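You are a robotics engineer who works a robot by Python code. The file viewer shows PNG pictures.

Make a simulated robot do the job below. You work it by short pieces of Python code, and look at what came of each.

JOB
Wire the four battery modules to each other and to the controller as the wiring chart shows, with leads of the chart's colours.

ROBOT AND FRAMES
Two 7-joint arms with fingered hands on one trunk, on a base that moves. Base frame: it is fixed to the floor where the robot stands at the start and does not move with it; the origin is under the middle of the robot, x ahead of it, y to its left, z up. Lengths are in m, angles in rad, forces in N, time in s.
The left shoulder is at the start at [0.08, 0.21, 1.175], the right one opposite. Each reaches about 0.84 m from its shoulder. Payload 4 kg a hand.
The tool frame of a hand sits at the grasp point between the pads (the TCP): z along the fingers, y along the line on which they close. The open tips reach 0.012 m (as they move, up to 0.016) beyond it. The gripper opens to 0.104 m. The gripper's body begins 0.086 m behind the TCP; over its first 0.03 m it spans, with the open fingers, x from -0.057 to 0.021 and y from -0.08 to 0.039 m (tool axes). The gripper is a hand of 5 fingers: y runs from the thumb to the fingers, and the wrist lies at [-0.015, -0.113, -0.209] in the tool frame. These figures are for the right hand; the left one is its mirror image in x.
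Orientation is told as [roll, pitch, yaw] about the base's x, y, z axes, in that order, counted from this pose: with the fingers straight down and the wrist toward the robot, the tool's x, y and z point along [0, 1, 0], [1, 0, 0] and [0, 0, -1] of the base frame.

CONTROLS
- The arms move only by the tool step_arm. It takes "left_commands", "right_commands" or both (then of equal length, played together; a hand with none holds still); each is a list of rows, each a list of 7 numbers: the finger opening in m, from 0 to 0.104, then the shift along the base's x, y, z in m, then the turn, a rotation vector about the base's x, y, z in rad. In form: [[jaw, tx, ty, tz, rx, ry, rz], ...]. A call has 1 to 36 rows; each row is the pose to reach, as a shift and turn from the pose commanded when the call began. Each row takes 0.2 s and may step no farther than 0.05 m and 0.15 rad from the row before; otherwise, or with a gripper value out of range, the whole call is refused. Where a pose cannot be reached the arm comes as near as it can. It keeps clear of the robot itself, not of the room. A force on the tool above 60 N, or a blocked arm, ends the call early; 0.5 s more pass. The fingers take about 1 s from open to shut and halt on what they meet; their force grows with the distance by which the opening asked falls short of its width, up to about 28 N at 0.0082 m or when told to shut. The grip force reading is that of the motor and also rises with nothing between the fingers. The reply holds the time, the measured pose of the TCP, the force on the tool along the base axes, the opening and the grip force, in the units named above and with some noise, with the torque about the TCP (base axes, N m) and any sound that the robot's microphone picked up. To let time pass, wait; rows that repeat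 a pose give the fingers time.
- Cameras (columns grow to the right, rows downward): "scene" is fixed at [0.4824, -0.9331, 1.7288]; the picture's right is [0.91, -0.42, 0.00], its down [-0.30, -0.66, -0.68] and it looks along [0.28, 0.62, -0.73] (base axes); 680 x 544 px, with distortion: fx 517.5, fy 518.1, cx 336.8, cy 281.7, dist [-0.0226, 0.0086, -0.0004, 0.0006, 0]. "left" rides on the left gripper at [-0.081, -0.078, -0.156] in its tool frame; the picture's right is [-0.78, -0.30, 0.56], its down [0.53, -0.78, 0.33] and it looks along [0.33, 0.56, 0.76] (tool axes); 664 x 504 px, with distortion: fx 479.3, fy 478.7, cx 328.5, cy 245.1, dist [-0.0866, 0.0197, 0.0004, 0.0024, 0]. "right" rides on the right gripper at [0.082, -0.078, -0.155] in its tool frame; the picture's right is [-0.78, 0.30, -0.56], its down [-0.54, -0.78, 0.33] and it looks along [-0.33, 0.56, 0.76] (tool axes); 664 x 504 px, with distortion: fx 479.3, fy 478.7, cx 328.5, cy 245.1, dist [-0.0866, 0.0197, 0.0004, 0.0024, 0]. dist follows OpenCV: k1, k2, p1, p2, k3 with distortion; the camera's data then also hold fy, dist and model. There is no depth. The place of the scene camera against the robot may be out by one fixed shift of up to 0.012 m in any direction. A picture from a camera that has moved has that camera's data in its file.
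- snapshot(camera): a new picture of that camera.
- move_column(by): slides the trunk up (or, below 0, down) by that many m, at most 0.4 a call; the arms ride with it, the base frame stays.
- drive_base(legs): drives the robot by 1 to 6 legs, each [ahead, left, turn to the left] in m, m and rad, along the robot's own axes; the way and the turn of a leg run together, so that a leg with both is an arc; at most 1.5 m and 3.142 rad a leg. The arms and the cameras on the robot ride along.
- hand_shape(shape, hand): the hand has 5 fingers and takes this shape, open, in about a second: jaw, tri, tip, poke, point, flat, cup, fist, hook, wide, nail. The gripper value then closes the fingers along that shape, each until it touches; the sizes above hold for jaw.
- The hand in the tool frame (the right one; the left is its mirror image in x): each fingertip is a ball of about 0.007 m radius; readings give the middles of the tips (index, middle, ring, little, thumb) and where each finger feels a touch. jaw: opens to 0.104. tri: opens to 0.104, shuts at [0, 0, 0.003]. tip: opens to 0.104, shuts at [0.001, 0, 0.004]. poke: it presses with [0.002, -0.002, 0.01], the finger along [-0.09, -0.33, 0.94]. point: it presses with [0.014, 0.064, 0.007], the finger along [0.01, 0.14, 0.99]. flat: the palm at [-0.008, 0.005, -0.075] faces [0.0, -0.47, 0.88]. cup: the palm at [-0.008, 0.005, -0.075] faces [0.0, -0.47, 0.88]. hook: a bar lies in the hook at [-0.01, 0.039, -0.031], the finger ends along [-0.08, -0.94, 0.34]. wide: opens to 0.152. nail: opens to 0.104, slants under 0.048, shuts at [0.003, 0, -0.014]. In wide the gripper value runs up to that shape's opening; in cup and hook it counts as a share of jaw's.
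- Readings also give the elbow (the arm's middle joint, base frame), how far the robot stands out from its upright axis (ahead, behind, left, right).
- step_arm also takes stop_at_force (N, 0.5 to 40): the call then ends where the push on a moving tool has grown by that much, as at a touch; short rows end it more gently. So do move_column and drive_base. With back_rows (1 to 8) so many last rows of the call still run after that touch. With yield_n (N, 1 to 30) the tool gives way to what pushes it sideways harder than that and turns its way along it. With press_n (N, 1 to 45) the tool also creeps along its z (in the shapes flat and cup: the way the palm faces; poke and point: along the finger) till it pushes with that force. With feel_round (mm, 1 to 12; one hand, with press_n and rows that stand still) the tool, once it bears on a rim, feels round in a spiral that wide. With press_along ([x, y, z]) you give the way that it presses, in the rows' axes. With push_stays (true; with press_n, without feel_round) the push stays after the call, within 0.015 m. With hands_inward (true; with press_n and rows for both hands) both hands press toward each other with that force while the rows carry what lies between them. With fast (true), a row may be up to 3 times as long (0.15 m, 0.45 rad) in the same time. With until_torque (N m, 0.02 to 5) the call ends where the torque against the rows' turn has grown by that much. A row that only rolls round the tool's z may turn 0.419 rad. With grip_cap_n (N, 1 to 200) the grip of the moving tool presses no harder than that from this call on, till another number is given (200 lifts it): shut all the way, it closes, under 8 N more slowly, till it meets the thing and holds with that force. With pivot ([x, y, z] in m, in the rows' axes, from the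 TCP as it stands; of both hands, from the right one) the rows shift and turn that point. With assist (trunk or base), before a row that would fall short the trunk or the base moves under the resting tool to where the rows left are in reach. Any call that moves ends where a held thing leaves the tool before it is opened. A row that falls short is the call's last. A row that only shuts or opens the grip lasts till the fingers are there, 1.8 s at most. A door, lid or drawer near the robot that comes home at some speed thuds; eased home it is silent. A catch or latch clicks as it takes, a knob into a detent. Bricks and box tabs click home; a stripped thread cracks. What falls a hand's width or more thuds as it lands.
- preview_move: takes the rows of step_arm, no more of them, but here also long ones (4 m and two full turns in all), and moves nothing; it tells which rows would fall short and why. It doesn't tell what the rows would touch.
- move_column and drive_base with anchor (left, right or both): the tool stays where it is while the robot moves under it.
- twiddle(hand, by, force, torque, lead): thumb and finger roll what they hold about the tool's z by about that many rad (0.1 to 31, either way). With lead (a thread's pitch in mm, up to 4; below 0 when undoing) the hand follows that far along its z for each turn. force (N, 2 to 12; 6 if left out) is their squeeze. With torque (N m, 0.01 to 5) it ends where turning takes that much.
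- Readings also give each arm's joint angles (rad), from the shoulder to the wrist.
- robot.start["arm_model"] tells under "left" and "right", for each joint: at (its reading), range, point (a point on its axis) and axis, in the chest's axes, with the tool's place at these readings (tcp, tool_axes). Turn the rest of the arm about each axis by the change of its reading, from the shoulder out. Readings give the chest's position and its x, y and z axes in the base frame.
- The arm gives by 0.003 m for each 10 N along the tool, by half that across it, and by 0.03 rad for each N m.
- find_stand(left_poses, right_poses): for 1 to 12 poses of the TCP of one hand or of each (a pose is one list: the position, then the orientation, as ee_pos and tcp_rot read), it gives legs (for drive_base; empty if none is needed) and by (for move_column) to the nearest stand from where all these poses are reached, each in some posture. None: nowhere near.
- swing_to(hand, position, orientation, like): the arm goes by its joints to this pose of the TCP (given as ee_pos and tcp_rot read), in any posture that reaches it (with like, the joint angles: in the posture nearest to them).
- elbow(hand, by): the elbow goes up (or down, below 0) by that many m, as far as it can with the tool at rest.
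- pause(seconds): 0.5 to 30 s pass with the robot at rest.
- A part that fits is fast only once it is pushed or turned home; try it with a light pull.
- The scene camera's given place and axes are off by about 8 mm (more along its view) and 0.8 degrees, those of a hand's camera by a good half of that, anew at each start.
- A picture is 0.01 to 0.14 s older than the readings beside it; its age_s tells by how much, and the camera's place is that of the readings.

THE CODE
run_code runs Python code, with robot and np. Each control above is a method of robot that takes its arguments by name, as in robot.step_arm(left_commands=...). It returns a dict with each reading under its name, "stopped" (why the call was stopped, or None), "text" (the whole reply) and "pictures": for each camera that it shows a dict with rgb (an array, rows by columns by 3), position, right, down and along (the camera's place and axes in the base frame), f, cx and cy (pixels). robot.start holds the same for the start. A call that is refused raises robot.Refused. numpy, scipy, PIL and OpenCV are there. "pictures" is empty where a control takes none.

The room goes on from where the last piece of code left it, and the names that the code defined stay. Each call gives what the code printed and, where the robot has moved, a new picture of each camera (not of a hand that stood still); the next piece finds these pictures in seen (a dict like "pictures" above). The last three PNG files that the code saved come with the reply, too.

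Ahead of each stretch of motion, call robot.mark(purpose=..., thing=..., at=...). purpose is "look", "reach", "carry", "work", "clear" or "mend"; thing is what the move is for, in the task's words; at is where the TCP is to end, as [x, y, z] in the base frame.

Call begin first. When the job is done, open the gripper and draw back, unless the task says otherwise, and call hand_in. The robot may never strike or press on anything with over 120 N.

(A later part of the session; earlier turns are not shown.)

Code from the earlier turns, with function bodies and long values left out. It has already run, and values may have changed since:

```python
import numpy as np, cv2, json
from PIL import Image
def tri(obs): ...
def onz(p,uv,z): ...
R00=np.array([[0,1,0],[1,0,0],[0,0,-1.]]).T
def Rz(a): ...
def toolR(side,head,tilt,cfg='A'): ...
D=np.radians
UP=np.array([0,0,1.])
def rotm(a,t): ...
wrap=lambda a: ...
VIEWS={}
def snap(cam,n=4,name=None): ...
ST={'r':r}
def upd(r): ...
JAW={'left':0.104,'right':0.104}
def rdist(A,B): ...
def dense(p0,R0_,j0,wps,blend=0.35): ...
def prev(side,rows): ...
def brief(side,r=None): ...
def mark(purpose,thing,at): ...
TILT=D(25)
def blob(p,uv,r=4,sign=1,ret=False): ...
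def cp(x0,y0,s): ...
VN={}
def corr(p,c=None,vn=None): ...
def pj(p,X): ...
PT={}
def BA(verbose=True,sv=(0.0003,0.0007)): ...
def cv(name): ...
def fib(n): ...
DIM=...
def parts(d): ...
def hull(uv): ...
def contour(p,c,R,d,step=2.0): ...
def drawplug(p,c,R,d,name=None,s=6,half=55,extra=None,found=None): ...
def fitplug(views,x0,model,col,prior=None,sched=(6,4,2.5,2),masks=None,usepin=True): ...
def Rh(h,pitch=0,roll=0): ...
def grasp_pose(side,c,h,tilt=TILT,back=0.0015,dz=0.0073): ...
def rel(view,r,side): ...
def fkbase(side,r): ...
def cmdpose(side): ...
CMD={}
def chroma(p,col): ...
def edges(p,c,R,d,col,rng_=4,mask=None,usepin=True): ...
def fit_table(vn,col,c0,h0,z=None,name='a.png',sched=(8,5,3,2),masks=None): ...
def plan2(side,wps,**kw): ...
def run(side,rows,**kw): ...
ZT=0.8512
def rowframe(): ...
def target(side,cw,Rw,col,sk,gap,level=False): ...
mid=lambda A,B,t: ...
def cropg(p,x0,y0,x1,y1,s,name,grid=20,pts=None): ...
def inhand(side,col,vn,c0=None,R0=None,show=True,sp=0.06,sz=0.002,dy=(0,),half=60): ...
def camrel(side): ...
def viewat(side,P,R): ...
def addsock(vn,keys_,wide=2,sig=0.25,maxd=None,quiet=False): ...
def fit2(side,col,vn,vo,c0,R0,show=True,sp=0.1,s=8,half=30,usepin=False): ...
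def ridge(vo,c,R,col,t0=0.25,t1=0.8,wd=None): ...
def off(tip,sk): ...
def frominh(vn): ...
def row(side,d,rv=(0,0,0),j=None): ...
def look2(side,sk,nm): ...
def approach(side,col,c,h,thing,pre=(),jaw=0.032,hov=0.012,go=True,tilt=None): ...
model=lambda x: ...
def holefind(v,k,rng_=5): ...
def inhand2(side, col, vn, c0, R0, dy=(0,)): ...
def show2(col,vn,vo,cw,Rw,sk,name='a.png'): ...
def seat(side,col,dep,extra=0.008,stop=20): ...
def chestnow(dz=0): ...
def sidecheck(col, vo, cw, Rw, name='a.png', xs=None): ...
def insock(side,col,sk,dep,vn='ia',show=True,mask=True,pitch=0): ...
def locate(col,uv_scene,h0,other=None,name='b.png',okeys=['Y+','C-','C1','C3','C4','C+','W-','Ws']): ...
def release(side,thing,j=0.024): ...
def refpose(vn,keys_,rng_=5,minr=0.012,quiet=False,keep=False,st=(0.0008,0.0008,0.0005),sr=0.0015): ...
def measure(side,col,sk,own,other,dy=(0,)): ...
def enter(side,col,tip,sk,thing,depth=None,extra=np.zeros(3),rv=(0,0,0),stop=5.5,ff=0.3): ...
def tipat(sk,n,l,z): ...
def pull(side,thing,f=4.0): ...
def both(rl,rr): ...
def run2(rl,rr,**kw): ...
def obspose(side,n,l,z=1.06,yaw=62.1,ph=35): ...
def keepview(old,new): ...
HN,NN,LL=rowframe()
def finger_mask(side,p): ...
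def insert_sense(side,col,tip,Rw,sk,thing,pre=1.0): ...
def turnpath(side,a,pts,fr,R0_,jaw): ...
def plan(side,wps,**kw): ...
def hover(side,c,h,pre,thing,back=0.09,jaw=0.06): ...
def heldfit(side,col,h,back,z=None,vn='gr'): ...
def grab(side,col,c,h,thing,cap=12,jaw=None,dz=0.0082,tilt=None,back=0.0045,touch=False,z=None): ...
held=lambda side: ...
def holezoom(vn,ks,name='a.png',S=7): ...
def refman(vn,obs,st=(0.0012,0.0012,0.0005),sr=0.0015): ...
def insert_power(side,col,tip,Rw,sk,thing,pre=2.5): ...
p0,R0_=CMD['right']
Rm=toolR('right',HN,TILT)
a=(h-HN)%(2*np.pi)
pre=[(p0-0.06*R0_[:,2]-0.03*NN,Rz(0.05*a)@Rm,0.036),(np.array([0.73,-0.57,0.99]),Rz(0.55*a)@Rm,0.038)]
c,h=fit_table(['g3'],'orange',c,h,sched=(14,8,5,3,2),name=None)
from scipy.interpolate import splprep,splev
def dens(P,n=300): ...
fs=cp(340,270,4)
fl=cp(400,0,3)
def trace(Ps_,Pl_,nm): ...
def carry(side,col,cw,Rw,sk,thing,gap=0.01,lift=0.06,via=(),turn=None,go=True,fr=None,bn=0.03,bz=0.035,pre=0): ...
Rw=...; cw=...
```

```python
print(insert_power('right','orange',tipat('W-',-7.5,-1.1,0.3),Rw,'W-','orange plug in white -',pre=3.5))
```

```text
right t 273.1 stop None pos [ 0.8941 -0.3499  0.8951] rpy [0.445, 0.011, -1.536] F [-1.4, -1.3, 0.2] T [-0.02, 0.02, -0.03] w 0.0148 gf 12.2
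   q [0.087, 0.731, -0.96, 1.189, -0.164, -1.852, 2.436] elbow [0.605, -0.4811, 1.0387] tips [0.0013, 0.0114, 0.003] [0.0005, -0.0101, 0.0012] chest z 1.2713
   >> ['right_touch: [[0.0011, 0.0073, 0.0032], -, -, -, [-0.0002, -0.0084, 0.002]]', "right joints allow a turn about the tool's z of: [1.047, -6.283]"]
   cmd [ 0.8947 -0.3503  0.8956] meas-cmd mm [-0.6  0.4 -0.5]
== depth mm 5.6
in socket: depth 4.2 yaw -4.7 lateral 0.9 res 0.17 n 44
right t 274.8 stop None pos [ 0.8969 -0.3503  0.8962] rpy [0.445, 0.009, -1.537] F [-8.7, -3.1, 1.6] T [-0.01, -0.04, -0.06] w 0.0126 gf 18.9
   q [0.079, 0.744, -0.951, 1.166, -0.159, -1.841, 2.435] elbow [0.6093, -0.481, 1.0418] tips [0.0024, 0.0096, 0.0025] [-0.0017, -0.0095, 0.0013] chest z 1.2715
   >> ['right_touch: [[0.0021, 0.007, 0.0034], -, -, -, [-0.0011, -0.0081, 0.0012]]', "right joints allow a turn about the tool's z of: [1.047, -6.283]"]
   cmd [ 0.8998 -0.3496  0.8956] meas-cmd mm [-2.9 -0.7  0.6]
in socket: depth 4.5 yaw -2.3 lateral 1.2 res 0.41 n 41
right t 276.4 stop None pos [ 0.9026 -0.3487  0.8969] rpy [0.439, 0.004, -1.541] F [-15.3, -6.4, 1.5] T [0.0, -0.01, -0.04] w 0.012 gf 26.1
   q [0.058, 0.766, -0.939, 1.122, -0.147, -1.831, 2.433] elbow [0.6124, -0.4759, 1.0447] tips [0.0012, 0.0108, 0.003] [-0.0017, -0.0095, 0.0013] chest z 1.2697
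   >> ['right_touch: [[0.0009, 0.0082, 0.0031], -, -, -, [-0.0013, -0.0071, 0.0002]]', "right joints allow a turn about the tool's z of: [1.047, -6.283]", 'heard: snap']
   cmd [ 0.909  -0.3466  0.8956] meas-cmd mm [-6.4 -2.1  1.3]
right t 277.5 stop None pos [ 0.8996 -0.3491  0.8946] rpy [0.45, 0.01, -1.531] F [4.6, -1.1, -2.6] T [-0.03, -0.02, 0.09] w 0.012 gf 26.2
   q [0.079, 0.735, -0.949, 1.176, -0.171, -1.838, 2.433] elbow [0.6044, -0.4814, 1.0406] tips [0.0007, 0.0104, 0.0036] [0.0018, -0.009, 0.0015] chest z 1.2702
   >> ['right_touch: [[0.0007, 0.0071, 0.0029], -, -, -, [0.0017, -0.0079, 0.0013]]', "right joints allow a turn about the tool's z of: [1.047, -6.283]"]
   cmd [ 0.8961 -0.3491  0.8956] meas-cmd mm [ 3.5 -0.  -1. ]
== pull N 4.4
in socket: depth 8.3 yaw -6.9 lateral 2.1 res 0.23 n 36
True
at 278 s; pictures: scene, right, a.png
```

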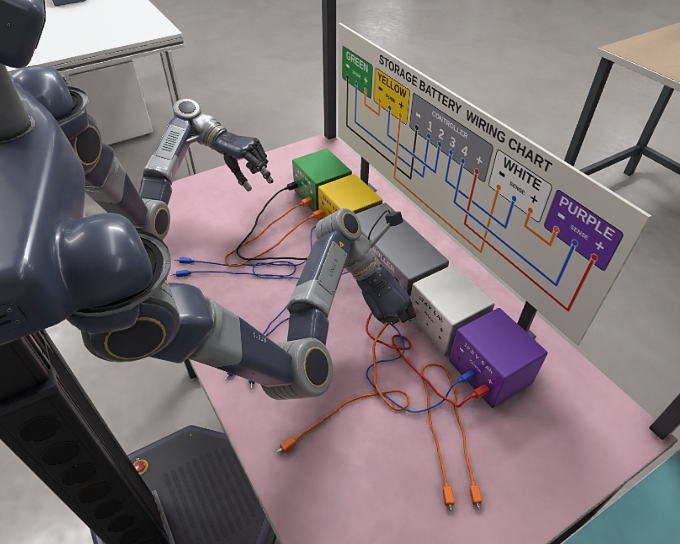

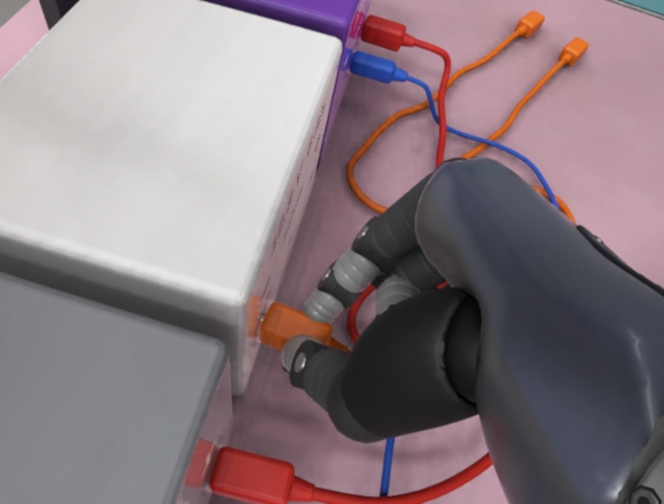

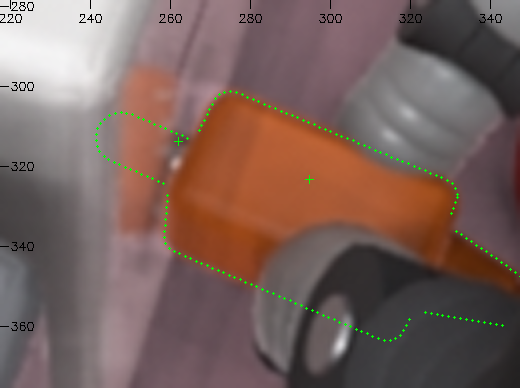

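```python
cA1,hA1=locate('blue',(184,260.5),D(168),None,name=None)
c,h=locate('blue',(182,273),D(172),None,name='b.png')
release('right','orange plug in white -',0.025)
p0,R0_=CMD['right'];Po,Ro=obspose('right',0.593,-0.676,z=1.075)
wr=[(p0-0.06*R0_[:,2]-0.01*NN+0.015*UP,R0_,0.034),(np.array([0.80,-0.43,1.03]),Rz(D(-10))@rotm(np.array([0,1.,0]),-D(12))[0]@rotm(np.array([1.,0,0]),D(10))[0]@R00,0.05),(Po,Ro,0.07)]
pg,Rg=grasp_pose('left',c,h)
wl=[(pg-0.08*Rg[:,2]+0.04*UP,Rg,0.04),(pg+0.016*UP,Rg,0.036)]
rr=plan2('right',wr,v=0.035);rl=plan2('left',wl,v=0.03,n=len(rr)-4);rl,rr=both(rl,rr+[rr[-1]]);print(len(rl))
t=robot.preview_move(left_commands=rl,right_commands=rr)['text'];print(t.split('\n')[0])
if t.startswith('every'):
    mark('reach','blue lead plug (left hand)',pg);r=run2(rl,rr)
    snap('left',6,'g3');VN.pop('g3',None)
    c,h=fit_table(['g3'],'blue',c,h,sched=(14,8,5,3,2))
```

```text
located [0.5149 0.0447] head 154.3 res 0.52 n [16]
located [0.4996 0.0033] head 169.1 res 0.29 n [20]
right t 278.7 stop None pos [ 0.8909 -0.3502  0.9166] rpy [0.447, 0.009, -1.534] F [-0.2, 0.6, -1.2] T [-0.01, 0.01, 0.0] w 0.0256 gf 0.0
   q [0.101, 0.752, -0.969, 1.25, -0.152, -1.909, 2.416] elbow [0.6078, -0.488, 1.0456] tips [0.0, 0.0196, 0.004] [0.0019, -0.0209, 0.0025] chest z 1.2692
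   >> ["right joints allow a turn about the tool's z of: [0.873, -6.283]"]
   cmd [ 0.8911 -0.3492  0.9167] meas-cmd mm [-0.2 -1.  -0.1]
27
every row is in reach
left t 285.3 stop None pos [0.5043 0.0005 0.8776] rpy [-0.438, -0.001, -1.761] F [0.8, -0.2, -0.4] T [-0.03, 0.0, 0.02] w 0.0367 gf 0.1
   q [1.463, 0.99, -1.93, 1.723, 1.628, -1.665, -1.325] elbow [0.3484, 0.2036, 1.1144] tips [-0.0013, 0.0254, 0.0037] [0.0002, -0.0254, 0.0032] chest z 1.2705
   >> ["left joints allow a turn about the tool's z of: [2.269, -2.443]", "right joints allow a turn about the tool's z of: [2.618, -2.094]"]
   meas-cmd mm [ 1.6 -2.2 -0.5]
right t 285.3 stop None pos [ 0.7988 -0.4833  0.9877] rpy [0.007, -0.603, 1.203] F [0.6, -0.8, -0.6] T [0.0, -0.01, -0.02] w 0.0691 gf 0.0
   q [0.904, 0.45, -0.283, 1.422, 1.424, -1.791, -1.335] elbow [0.4887, -0.5578, 0.9925] tips [-0.0003, 0.0421, 0.0033] [0.0003, -0.0419, 0.0028] chest z 1.2705
   >> ["left joints allow a turn about the tool's z of: [2.269, -2.443]", "right joints allow a turn about the tool's z of: [2.618, -2.094]"]
   meas-cmd mm [0.3 1.1 0.4]
plug [0.4975 0.0041] head 166.3 res 0.14 n 124
at 285 s; pictures: scene, right, left, b.png, a.png
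```

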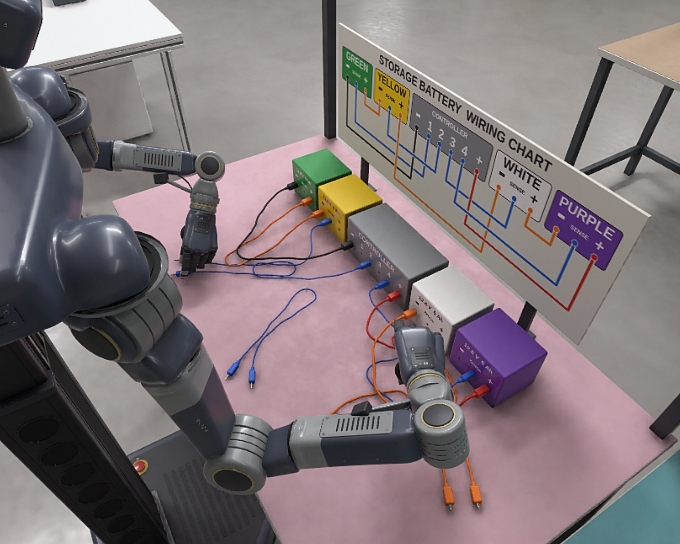

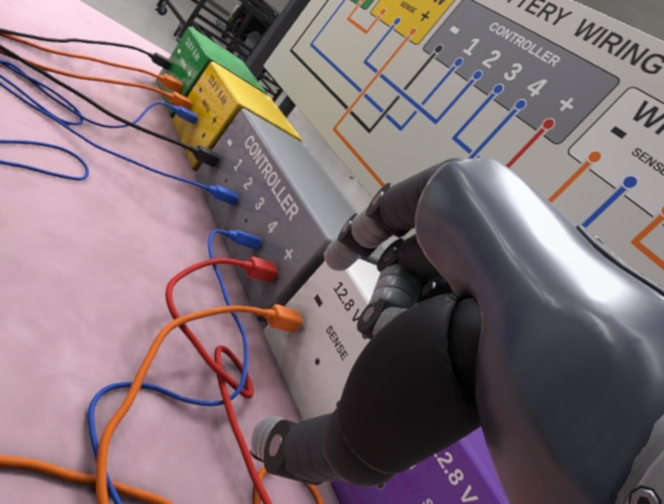

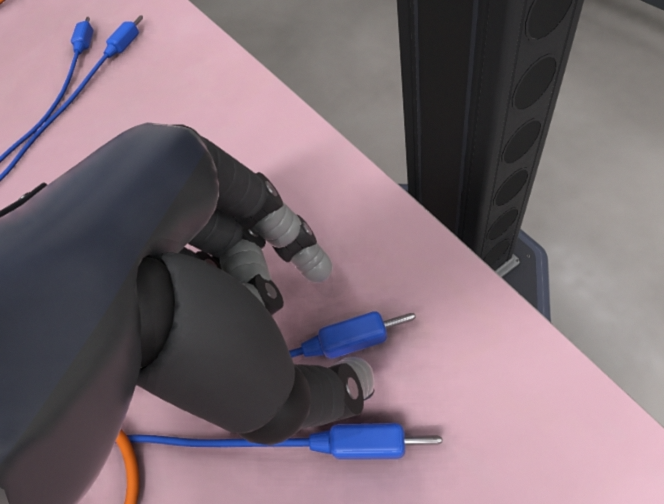

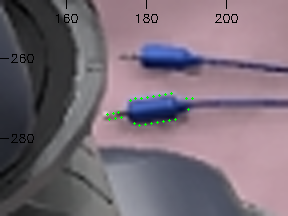

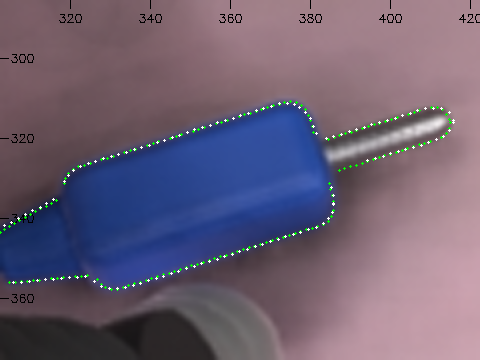

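```python
cA1,hA1=fit_table(['g3'],'blue',onz(cv('g3'),(367,441),0.858)[:2],D(152),sched=(8,5,3,2),name=None)
cw,Rw=grab('left','blue',c,h,'blue lead plug',back=0.004,jaw=0.024)
if held('left'):
    if carry('left','blue',cw,Rw,'C1','blue lead plug to controller 1',lift=0.08,via=[(0.62,-0.06,0.96),(0.75,-0.13,0.96)],gap=0.011,turn=D(200),bn=0.015,bz=0.06,pre=1):
        cw,Rw,tip=measure('left','blue','C1',['Y+','C1','C3'],['Y+','C3','Ws'],dy=(0,-8,8))
```

```text
plug [0.5141 0.0445] head 150.7 res 0.53 n 142
left t 287.4 stop None pos [0.5057 0.0016 0.8613] rpy [-0.441, 0.0, -1.807] F [1.4, 0.6, 1.7] T [0.06, 0.01, 0.01] w 0.0089 gf 4.9
   q [1.429, 0.97, -1.95, 1.676, 1.602, -1.66, -1.372] elbow [0.3604, 0.2011, 1.1082] tips [-0.0009, 0.0095, 0.0041] [-0.0011, -0.0125, 0.0036] chest z 1.2705
   >> ['left_touch: [[-0.0009, 0.0041, 0.0041], -, -, -, [-0.0005, -0.0084, 0.004]]', "left joints allow a turn about the tool's z of: [2.269, -2.618]"]
   cmd [0.503  0.0027 0.863 ] meas-cmd mm [ 2.7 -1.1 -1.7]
held: c [0.4984 0.0068 0.8585] head 165.2 res 0.16 n 79 in tool [-6.4 -3.3  6.1]
at 287 s; pictures: scene, left, b.png
```

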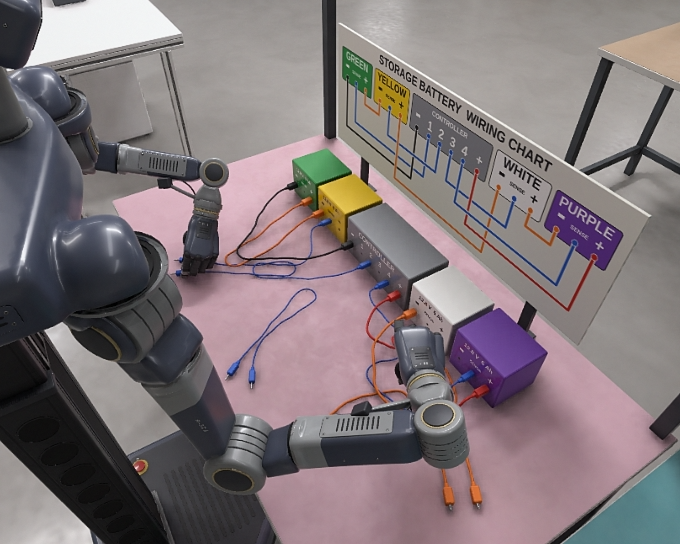

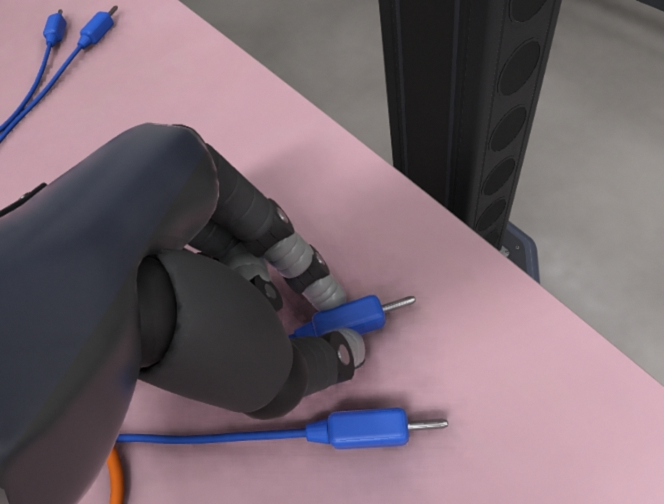

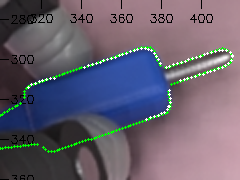

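```python
import inspect
r=robot.pause(seconds=0.5);upd(r);brief('left')
print(ST['r']['left_gripper_force'],np.array(ST['r']['left_fingertips'])[[0,4]])
print(c,np.degrees(h))
cw,Rw=heldfit('left','blue',h,0.004)
print(held('left'))
```

```text
left t 287.9 stop None pos [0.5057 0.0015 0.8613] rpy [-0.441, 0.0, -1.807] F [0.2, 0.2, 0.8] T [-0.02, 0.04, -0.03] w 0.0084 gf 5.3
   q [1.429, 0.97, -1.95, 1.676, 1.602, -1.66, -1.372] elbow [0.3604, 0.2011, 1.1082] tips [-0.0014, 0.01, 0.0035] [-0.0011, -0.0125, 0.0036] chest z 1.2705
   >> ['left_touch: [[-0.0007, 0.005, 0.0034], -, -, -, [0.0018, -0.0097, 0.0046]]']
5.3 [[-0.0014  0.01    0.0035]
 [-0.0011 -0.0125  0.0036]]
[0.4975 0.0041] 166.28441080122906
held: c [0.4983 0.0061 0.8585] head 165.3 res 0.21 n 82 in tool [-6.3 -2.8  6.1]
False
at 288 s; pictures: scene, b.png
```

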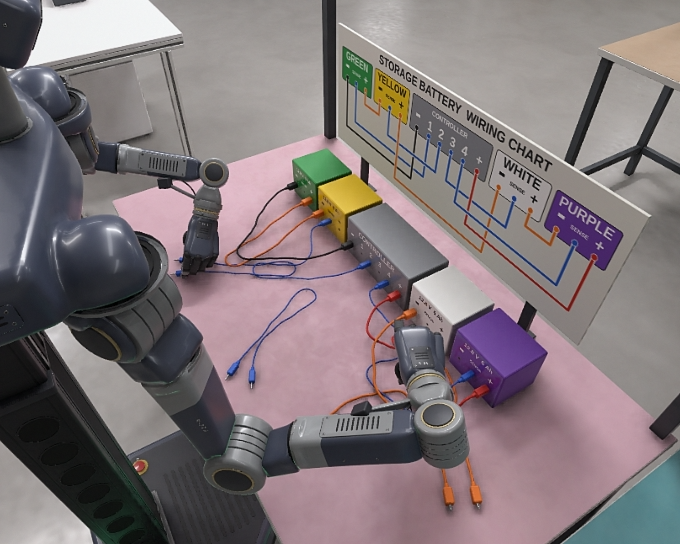

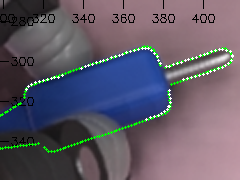

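```python
v=cv('gr');Image.fromarray(v['rgb']).resize((1328,1008),Image.LANCZOS).save('a.png')
print(ST['r']['text'])
print(CMD['left'],JAW)
```

```text
time: 287.9
left_ee_pos: [0.5057, 0.0015, 0.8613]
left_tcp_rot: [-0.441, 0.0, -1.807]
left_ft_force: [0.2, 0.2, 0.8]
left_mean force: [0.03, 0.28, 0.67]
left_torque: [-0.02, 0.04, -0.03]
left_grip_width: 0.0084
left_gripper_force: 5.3
left_shape: tip
left_fingertips: [[-0.0014, 0.01, 0.0035], [0.0093, -0.0035, -0.0531], [0.0239, -0.0073, -0.0618], [0.0357, -0.0076, -0.0673], [-0.0011, -0.0125, 0.0036]]
left_touch: [[-0.0007, 0.005, 0.0034], -, -, -, [0.0018, -0.0097, 0.0046]]
left_joint angles: [1.429, 0.97, -1.95, 1.676, 1.602, -1.66, -1.372]
left_elbow: [0.3604, 0.2011, 1.1082]
right_ee_pos: [0.7987, -0.4833, 0.9878]
right_tcp_rot: [0.007, -0.603, 1.203]
right_ft_force: [-0.6, -0.5, -0.5]
right_mean force: [-0.36, -0.15, 0.35]
right_torque: [-0.02, -0.03, 0.03]
right_grip_width: 0.0691
right_gripper_force: 0.1
right_shape: tip
right_fingertips: [[-0.0003, 0.0421, 0.0033], [-0.0089, -0.0045, -0.0468], [-0.0252, -0.0067, -0.0547], [-0.0359, -0.008, -0.0617], [0.0003, -0.0419, 0.0028]]
right_joint angles: [0.904, 0.45, -0.283, 1.422, 1.424, -1.791, -1.335]
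right_elbow: [0.4887, -0.5578, 0.9925]
trunk travel left (down, up): [-0.646, 0.194]
robot x, y, heading: [0.3092, -0.2669, 0.108]
stands out: [0.51, 0.27, 0.537, 0.519]
chest position: [0.3139, -0.2687, 1.2705]
chest axes: [[0.9942, 0.1074, -0.0018], [-0.1074, 0.9942, -0.0001], [0.0017, 0.0003, 1.0]]
(array([0.503 , 0.0027, 0.863 ]), array([[ 0.8805, -0.2371, -0.4106],
       [-0.2149, -0.9715,  0.1002],
       [-0.4226,  0.    , -0.9063]])) {'left': 0.0, 'right': 0.07}
at 288 s; pictures: a.png
```

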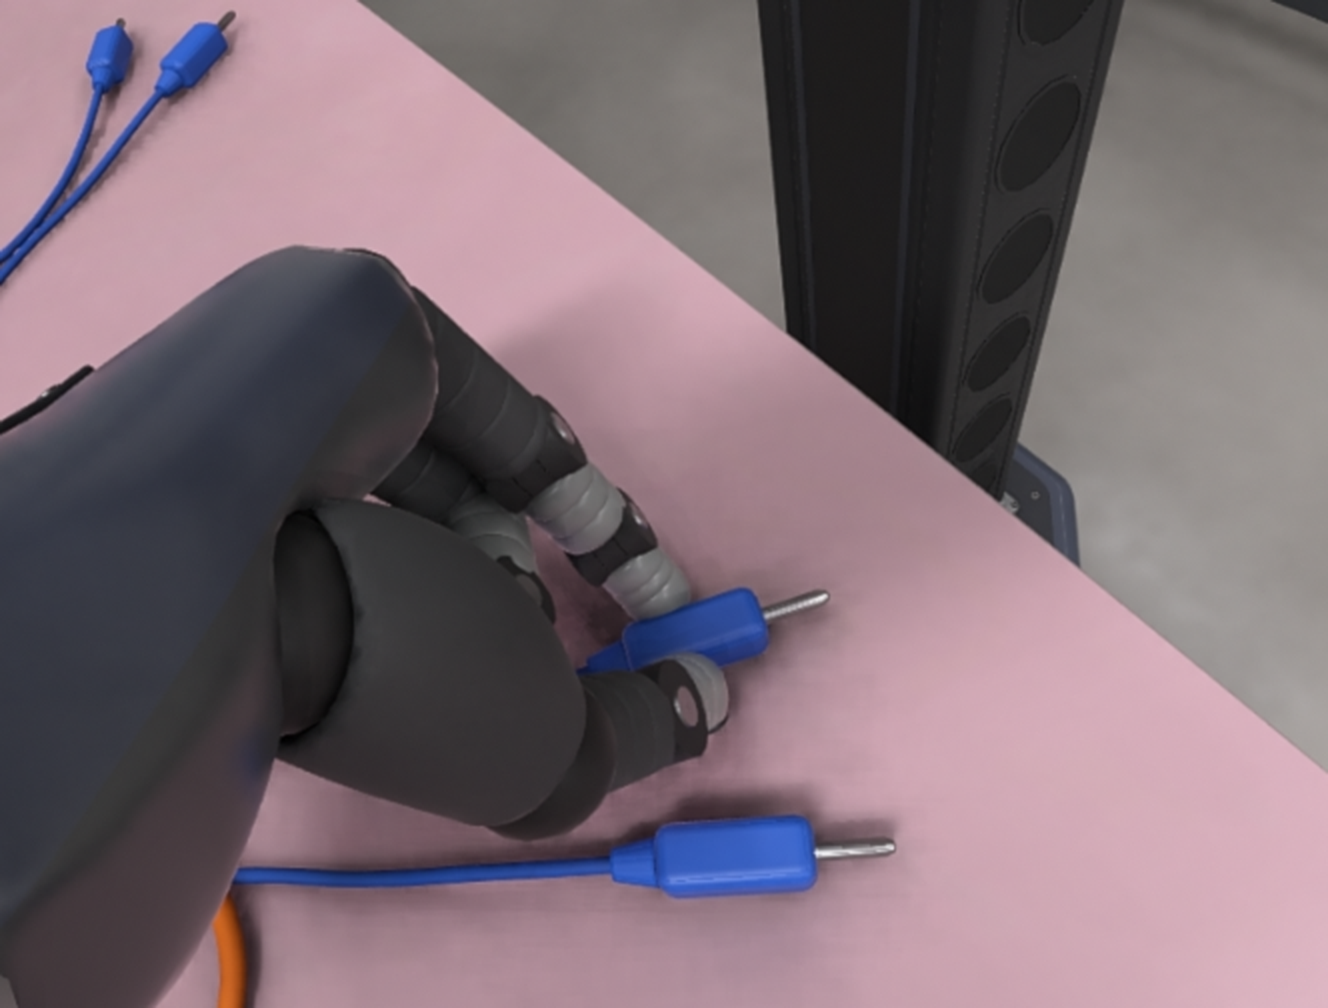

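```python
mark('carry','blue lead plug to controller 1',PT['C1']-0.03*NN)
r=run('left',[row('left',0.001*UP,j=0.0),row('left',0.004*UP,j=0.0),row('left',0.008*UP,j=0.0)],grip_cap_n=13)
print(r['text'][:600])
```

```text
left t 288.8 stop None pos [0.5036 0.0021 0.8696] rpy [-0.441, -0.002, -1.807] F [0.1, 0.2, -0.4] T [0.0, 0.0, -0.01] w 0.0085 gf 5.9
   q [1.429, 0.979, -1.937, 1.693, 1.614, -1.672, -1.358] elbow [0.3586, 0.2044, 1.1117] tips [-0.0006, 0.0094, 0.0043] [0.0004, -0.0129, 0.0035] chest z 1.2705
   >> ['left_touch: [[-0.0008, 0.0049, 0.0043], -, -, -, [-0.0013, -0.0077, 0.0035]]', "left joints allow a turn about the tool's z of: [2.269, -2.618]"]
   cmd [0.503  0.0027 0.871 ] meas-cmd mm [ 0.6 -0.6 -1.4]
time: 288.8
left_ee_pos: [0.5036, 0.0021, 0.8696]
left_tcp_rot: [-0.441, -0.002, -1.807]
left_ft_force: [0.1, 0.2, -0.4]
left_torque: [0.0, 0.0, -0.01]
left_grip_width: 0.0085
left_gripper_force: 5.9
left_shape: tip
left_fingertips: [[-0.0006, 0.0094, 0.0043], [0.0072, -0.0038, -0.0586], [0.0242, -0.0036, -0.0649], [0.037, -0.0066, -0.0698], [0.0004, -0.0129, 0.0035]]
left_touch: [[-0.0008, 0.0049, 0.0043], -, -, -, [-0.0013, -0.0077, 0.0035]]
left_joint angles: [1.429, 0.979, -1.937, 1.693, 1.614, -1.672, -1.358]
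left_elbow: [0.3586, 0.2044, 1.1117]
right_ee_pos: [0.7987, -0.4833, 0.9878]
rig
at 289 s; pictures: scene, left
```

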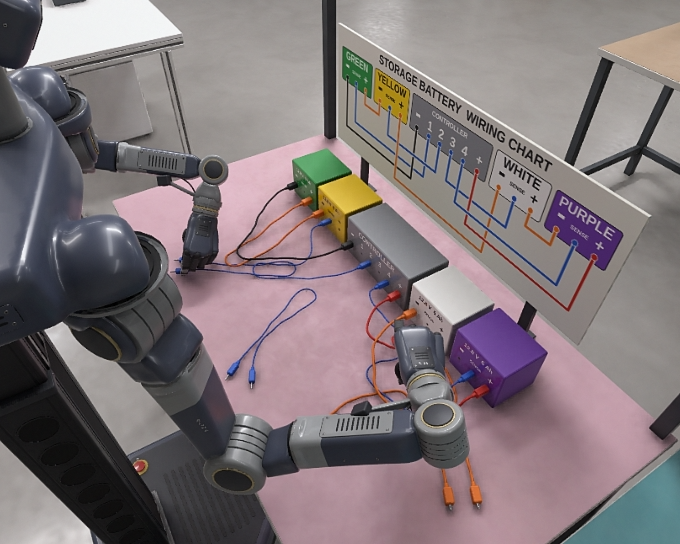

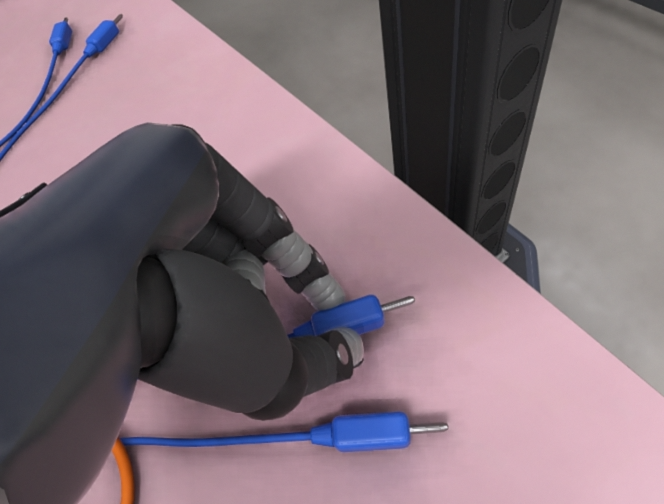

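```python
r=run('left',[row('left',0.001*UP,j=0.0),row('left',0.002*UP,j=0.0)],grip_cap_n=18)
snap('left',3,'m1');cw,Rw=frominh('m1');print(cw)
drawplug(cv('m1'),cw,Rw,DIM['blue'],'b.png',s=4,half=70)
```

```text
left t 289.4 stop None pos [0.5042 0.0014 0.8706] rpy [-0.441, -0.002, -1.807] F [-0.2, 0.3, 0.2] T [-0.02, -0.02, 0.0] w 0.0085 gf 8.1
   q [1.431, 0.981, -1.936, 1.7, 1.616, -1.674, -1.353] elbow [0.3575, 0.201, 1.1117] tips [-0.0011, 0.0095, 0.0037] [-0.0003, -0.0122, 0.0029] chest z 1.2705
   >> ['left_touch: [[-0.0009, 0.005, 0.004], -, -, -, [-0.0004, -0.0071, 0.0032]]', "left joints allow a turn about the tool's z of: [2.269, -2.443]"]
   cmd [0.503  0.0027 0.873 ] meas-cmd mm [ 1.2 -1.3 -2.4]
[0.497  0.0025 0.8687]
at 289 s; pictures: scene, b.png
```

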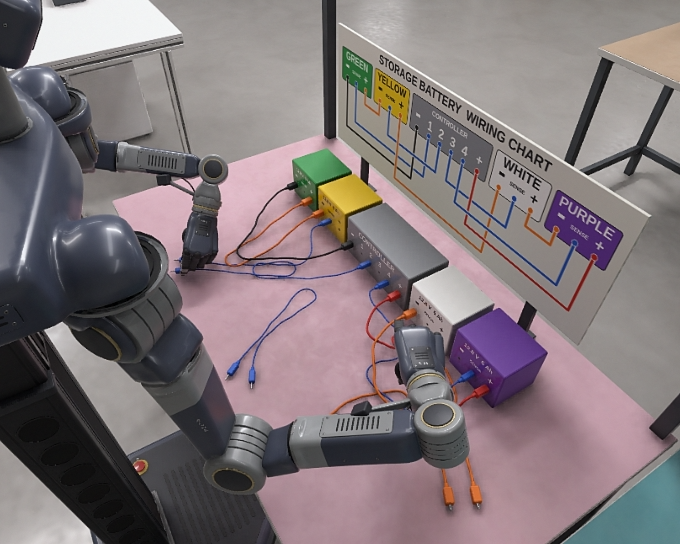

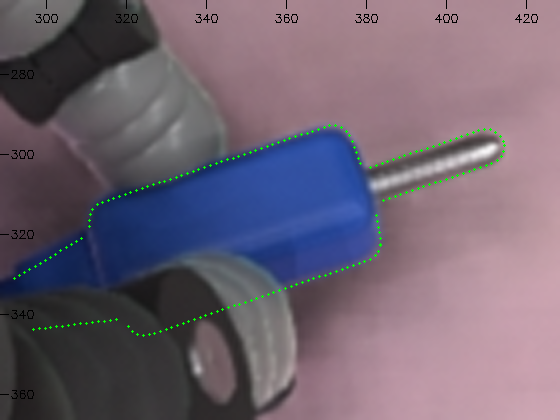

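```python
p0=CMD['left'][0]
mark('mend','blue lead plug to controller 1',p0-0.0097*UP)
d=-0.0097*UP
r=run('left',[row('left',0.6*d,j=0.0),row('left',d,j=0.0),row('left',d,j=0.017),row('left',d,j=0.014),row('left',d,j=0.0),row('left',d,j=0.0)],grip_cap_n=12)
cw,Rw=heldfit('left','blue',D(165),0.004);print(held('left'))
```

```text
left t 292.3 stop None pos [0.5037 0.001  0.864 ] rpy [-0.441, 0.0, -1.807] F [0.0, -0.2, -0.2] T [0.02, -0.02, -0.01] w 0.0082 gf 11.7
   q [1.431, 0.969, -1.95, 1.677, 1.6, -1.663, -1.372] elbow [0.3573, 0.2013, 1.1085] tips [-0.0018, 0.0094, 0.004] [0.0006, -0.0114, 0.0016] chest z 1.2705
   >> ['left_touch: [[-0.002, 0.0052, 0.0041], -, -, -, [-0.0002, -0.0069, 0.0026]]', "left joints allow a turn about the tool's z of: [2.269, -2.618]"]
   cmd [0.503  0.0027 0.8633] meas-cmd mm [ 0.7 -1.7  0.7]
held: c [0.4979 0.0039 0.8585] head 157.7 res 0.19 n 81 in tool [-3.3 -1.4  7.7]
True
at 292 s; pictures: scene, left, b.png
```

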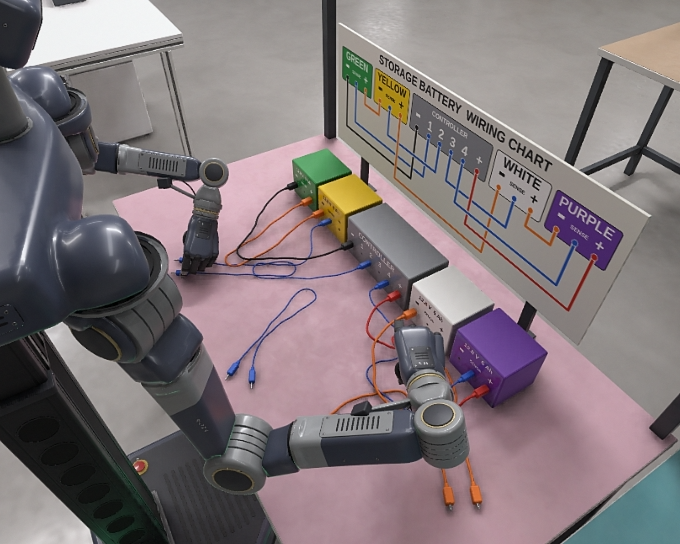

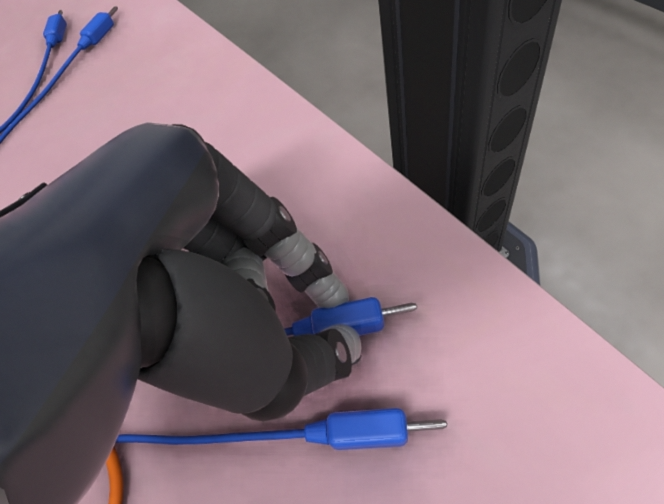

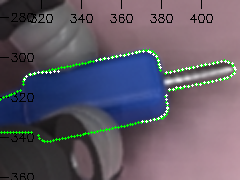

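```python
ok=carry('left','blue',cw,Rw,'C1','blue lead plug to controller 1',lift=0.08,via=[(0.62,-0.06,0.96),(0.75,-0.13,0.96)],gap=0.011,turn=D(205),bn=0.015,bz=0.06,pre=1)
if ok: cw,Rw,tip=measure('left','blue','C1',['Y+','C1','C3'],['Y+','C3','Ws'],dy=(0,-8,8))
```

```text
35 every row is in reach
left t 300.9 stop None pos [ 0.8546 -0.1486  0.8956] rpy [-0.443, 0.003, 1.852] F [-0.1, -0.3, -0.4] T [-0.02, 0.02, -0.02] w 0.0083 gf 12.1
   q [-0.504, 0.723, -0.239, 0.953, -0.59, -1.876, 2.442] elbow [0.5406, -0.1188, 1.0325] tips [-0.0018, 0.0094, 0.004] [-0.0006, -0.012, 0.0017] chest z 1.2708
   >> ['left_touch: [[-0.0027, 0.005, 0.0038], -, -, -, [-0.0009, -0.0066, 0.0016]]', "left joints allow a turn about the tool's z of: [5.76, -0.873]"]
   cmd [ 0.8537 -0.1488  0.8958] meas-cmd mm [ 0.9  0.2 -0.2]
m1 Y+:(-2.0,-2.1)96 C1:(-2.2,-2.2)57 C3:(-1.9,-1.2)78 | corr [ 0.6 -0.3 -0.7 -0.8 -0.3 -1.4]
tip - socket (n,l,z) mm [-8.5 -4.3 -0.3]
own view: head 10.6 res 0.19 n 72
tip - socket (n,l,z) mm [-7.6 -1.9 -0.3]
side mm -21:+0.4(w7) -18:+0.4(w7) -15:+1.1(w10) -12:+1.8(w12) -9:+3.8(w9) 9:-13.7(w2) 11:-13.7(w2) 13:-13.5(w2) 15:-13.3(w3)
at 301 s; pictures: scene, left, a.png
```

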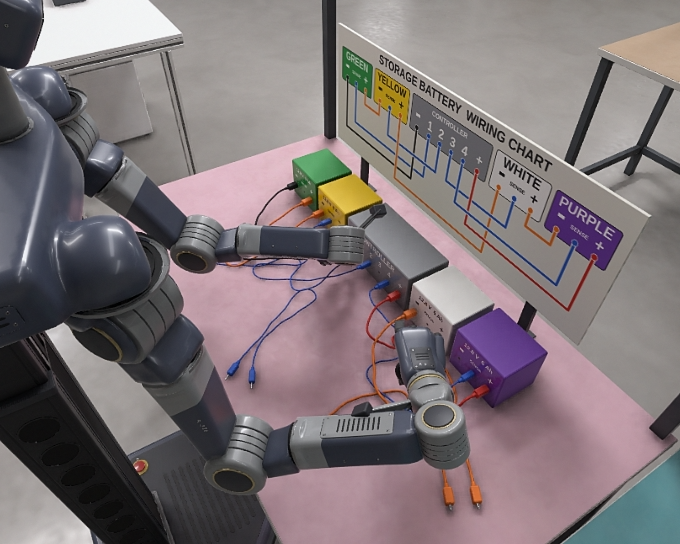

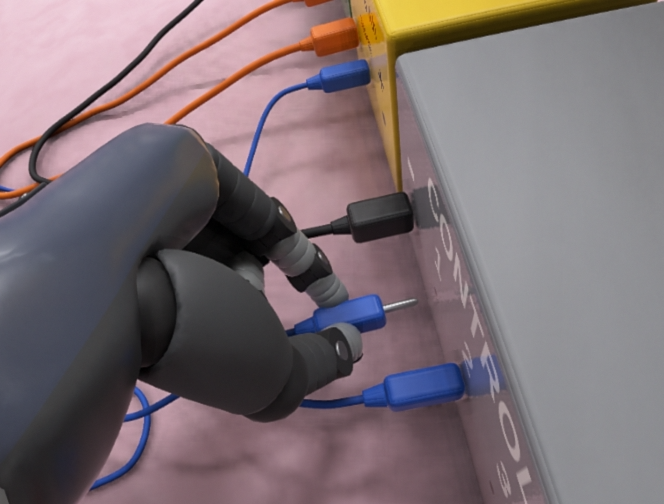

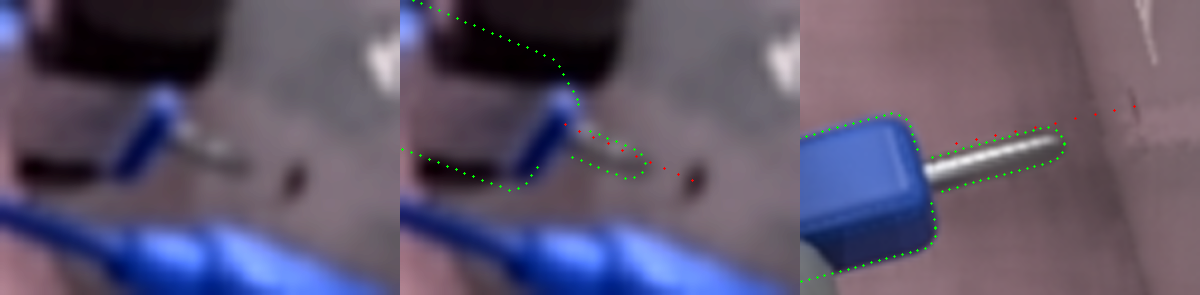

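```python
ok=insert_sense('left','blue',tip,Rw,'C1','blue lead plug into controller 1');print(ok)
```

```text
left t 303.3 stop None pos [ 0.8686 -0.146   0.8949] rpy [-0.439, 0.001, 1.806] F [-3.6, 0.3, 0.5] T [0.02, 0.01, 0.02] w 0.0075 gf 12.1
   q [-0.482, 0.74, -0.244, 0.923, -0.588, -1.827, 2.396] elbow [0.543, -0.1156, 1.0379] tips [-0.0018, 0.0094, 0.004] [-0.0016, -0.0117, 0.0028] chest z 1.2719
   >> ['left_touch: [[-0.0016, 0.0049, 0.0038], -, -, -, [-0.001, -0.007, 0.0032]]', "left joints allow a turn about the tool's z of: [5.76, -0.873]"]
   cmd [ 0.8694 -0.1439  0.8961] meas-cmd mm [-0.8 -2.1 -1.2]
== depth mm 6.5
in socket: depth 7.1 yaw 2.9 lateral -0.4 res 0.21 n 39
left t 305.9 stop None pos [ 0.8787 -0.144   0.8962] rpy [-0.43, -0.004, 1.813] F [-16.1, -1.6, 2.5] T [-0.03, 0.03, 0.04] w 0.0055 gf 26.0
   q [-0.48, 0.791, -0.237, 0.841, -0.579, -1.798, 2.398] elbow [0.5561, -0.1183, 1.047] tips [-0.0012, 0.0095, 0.0032] [0.0014, -0.0098, 0.0018] chest z 1.2708
   >> ['left_touch: [[-0.0008, 0.0056, 0.0045], -, -, -, [0.0012, -0.0057, 0.0021]]', "left joints allow a turn about the tool's z of: [5.585, -0.873]", 'heard: snap']
   cmd [ 0.8857 -0.1435  0.8961] meas-cmd mm [-7.  -0.5  0.1]
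left t 307.0 stop None pos [ 0.8752 -0.1447  0.8953] rpy [-0.443, 0.002, 1.803] F [5.1, 1.8, -1.7] T [0.07, 0.0, -0.08] w 0.0054 gf 26.4
   q [-0.482, 0.754, -0.241, 0.904, -0.59, -1.813, 2.396] elbow [0.5486, -0.1179, 1.0383] tips [-0.0012, 0.0093, 0.0037] [-0.0018, -0.011, 0.0022] chest z 1.2712
   >> ['left_touch: [[-0.0014, 0.0059, 0.0039], -, -, -, [-0.0017, -0.006, 0.003]]', "left joints allow a turn about the tool's z of: [5.76, -0.873]"]
   cmd [ 0.872  -0.1449  0.8961] meas-cmd mm [ 3.2  0.2 -0.8]
== pull N 5.3
in socket: depth 13.1 yaw 1.6 lateral -1.4 res 0.22 n 29
True
at 307 s; pictures: scene, left, a.png
```

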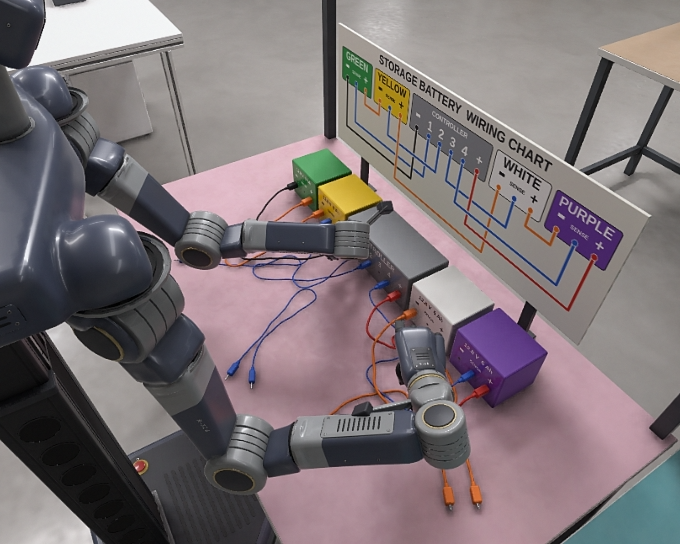

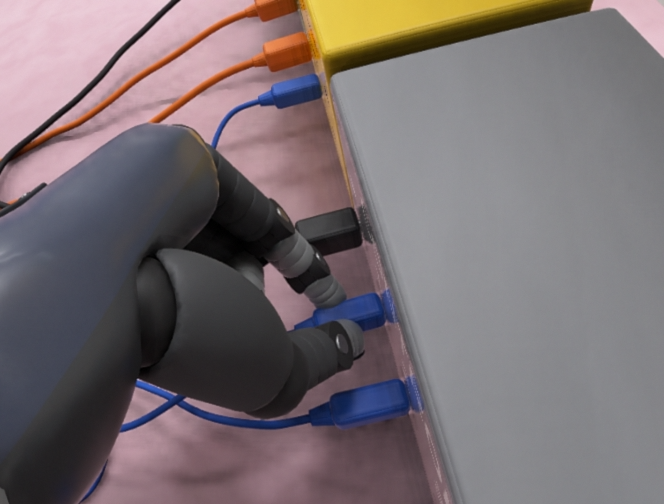

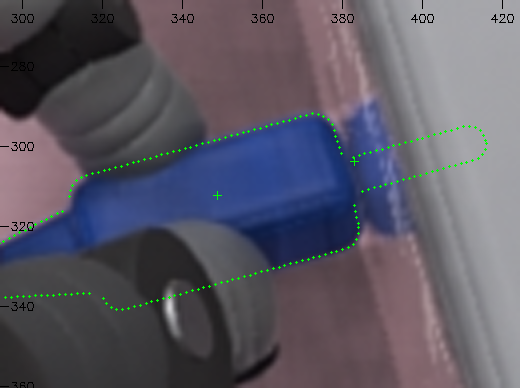

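```python
snap('scene',10,'sc');v=cv('sc')
im=Image.fromarray(v['rgb']).crop((150,170,400,330)).resize((1250,800),Image.LANCZOS);im.save('a.png')
print(cA1,np.degrees(hA1),pj(v,np.r_[cA1[:2],ZT+0.007]))
```

```text
(p, x0, y0, x1, y1, s, name, grid=20, pts=None)
[0.5141 0.0445] 150.696515042934 [[184.3434 260.004 ]]
at 307 s; pictures: a.png
```

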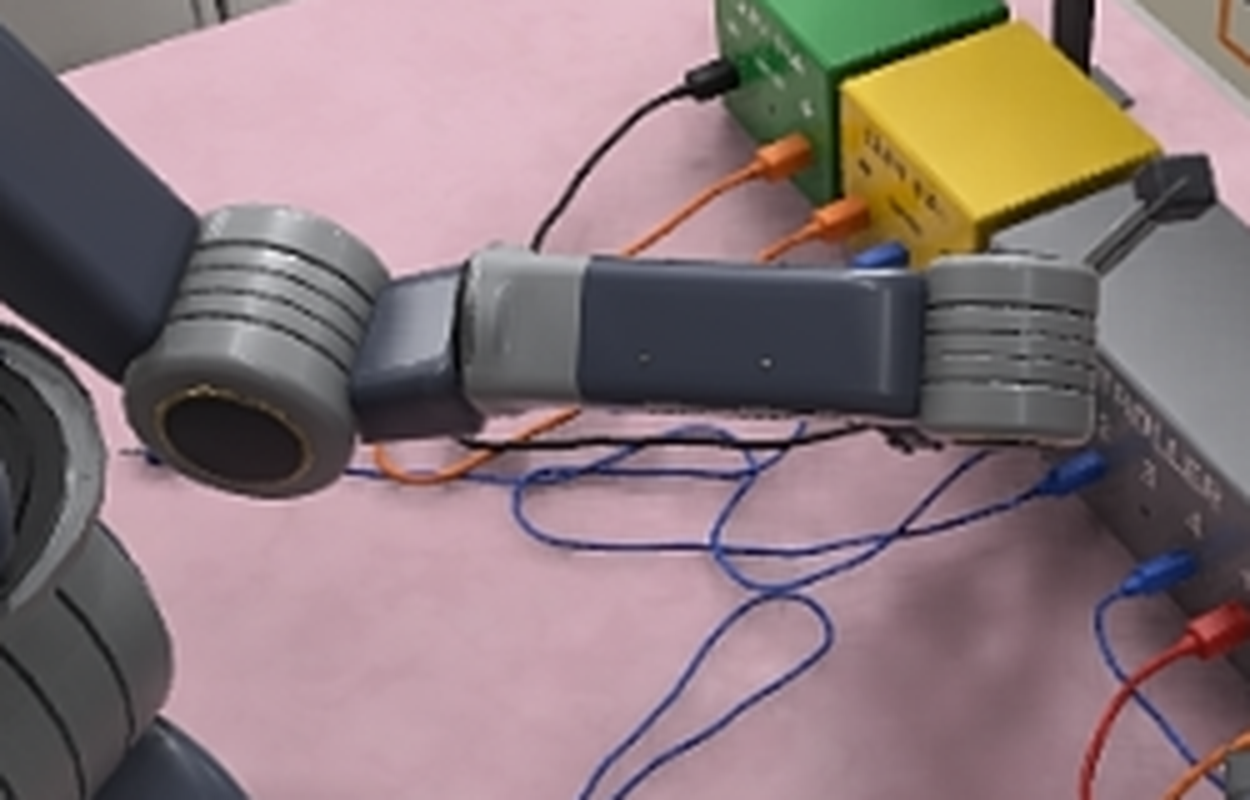

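```python
release('left','blue lead plug in controller 1',0.020)
p0,R0_=CMD['left']
a=wrap(hA1-D(13.1))-2*np.pi
pre=[(p0-0.055*R0_[:,2]-0.02*NN,R0_,0.026)]+turnpath('left',a,[(0.73,-0.10,0.97),(0.62,-0.02,0.97)],[0.3,0.68],R0_,0.034)
rows=approach('left','blue',cA1,hA1,'blue lead plug for green sense',pre=pre,jaw=0.028,go=False)
```

```text
left t 308.1 stop None pos [ 0.8668 -0.1491  0.9162] rpy [-0.442, 0.002, 1.805] F [-0.6, -0.9, -0.1] T [0.04, 0.01, 0.0] w 0.0221 gf 0.0
   q [-0.485, 0.754, -0.243, 0.972, -0.597, -1.874, 2.361] elbow [0.547, -0.1189, 1.035] tips [-0.0002, 0.0181, 0.0041] [-0.0018, -0.0179, 0.0028] chest z 1.2712
   >> ["left joints allow a turn about the tool's z of: [5.76, -0.873]"]
   cmd [ 0.867  -0.1466  0.9172] meas-cmd mm [-0.2 -2.5 -1. ]
Traceback (most recent call last):
  File "code111", line 5, in <module>
    rows=approach('left','blue',cA1,hA1,'blue lead plug for green sense',pre=pre,jaw=0.028,go=False)
  File "code42", line 16, in approach
    t=prev(side,rows);print(len(rows),t.split('\n')[0])
  File "code10", line 37, in prev
    t=robot.preview_move(**{side+'_commands':rows})['text']; return t
      ~~~~~~~~~~~~~~~~~~^^^^^^^^^^^^^^^^^^^^^^^^^^^
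Refused: the rows must be a list of 1 to 36 entries
at 308 s; pictures: scene, left
```

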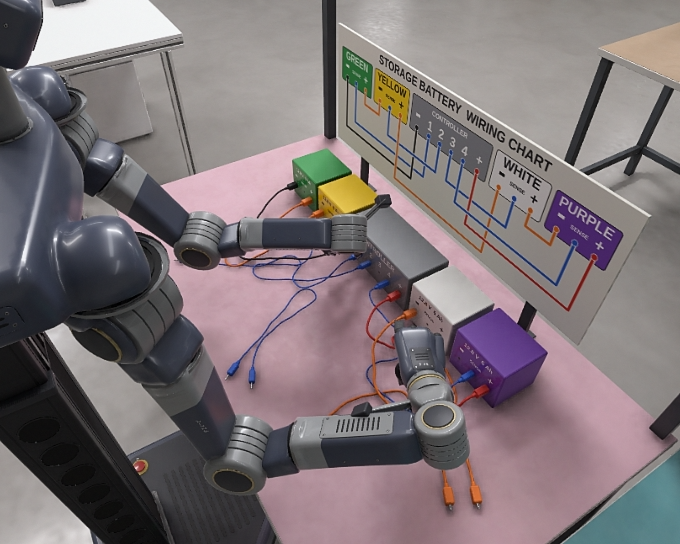

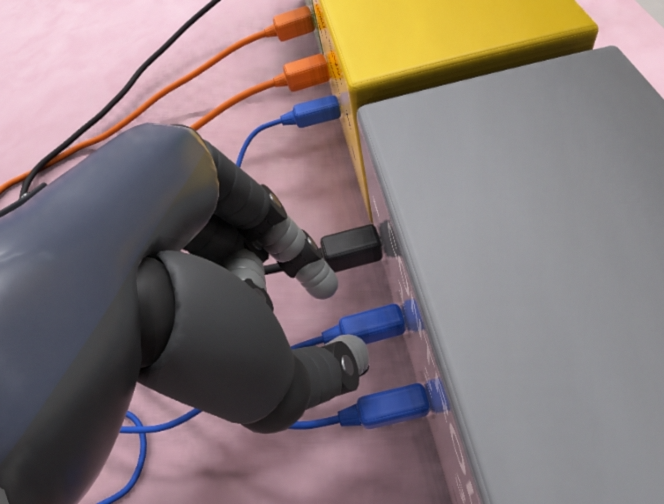

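```python
def approach(side,col,c,h,thing,pre=(),jaw=0.032,hov=0.012,go=True,tilt=None):
    pg,Rg=grasp_pose(side,c,h,tilt=TILT if tilt is None else tilt,back=0.0015)
    wps=list(pre)+[(pg-0.05*Rg[:,2]+0.03*UP,Rg,jaw+0.004),(pg+hov*UP,Rg,jaw)]
    for v_,w_ in ((0.035,0.125),(0.04,0.14),(0.045,0.146)):
        rows=plan2(side,wps,v=v_,w=w_);rows+=[rows[-1]]
        if len(rows)<=36: break
    if len(rows)>36: print('too long',len(rows));return None
    t=prev(side,rows);print(len(rows),t.split('\n')[0])
    if go and t.startswith('every'):
        mark('reach',thing,pg);run(side,rows)
    else: print(t)
    return rows
p0,R0_=CMD['left']
pre=[(p0-0.045*R0_[:,2]-0.02*NN,Rz(0.05*a)@R0_,0.026)]+turnpath('left',a,[(0.73,-0.10,0.97),(0.62,-0.02,0.97)],[0.35,0.70],R0_,0.034)
print(np.degrees(a))
rows=approach('left','blue',cA1,hA1,'blue lead plug for green sense',pre=pre,jaw=0.028)
snap('left',6,'g3');VN.pop('g3',None);c,h=fit_table(['g3'],'blue',cA1,hA1,sched=(14,8,5,3,2))
```

```text
-222.40348495706598
36 every row is in reach
left t 316.4 stop None pos [0.5186 0.0413 0.8738] rpy [-0.443, 0.004, -2.084] F [0.0, 0.1, -0.5] T [-0.01, 0.0, -0.05] w 0.0285 gf 0.0
   q [1.274, 1.073, -1.92, 1.6, 1.635, -1.759, -1.576] elbow [0.3998, 0.217, 1.1359] tips [0.0006, 0.0208, 0.0045] [0.0003, -0.0223, 0.003] chest z 1.2715
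   >> ["left joints allow a turn about the tool's z of: [2.094, -2.967]"]
   cmd [0.5169 0.0429 0.8741] meas-cmd mm [ 1.7 -1.6 -0.3]
plug [0.5149 0.0444] head 150.8 res 0.19 n 130
at 316 s; pictures: scene, left, a.png
```

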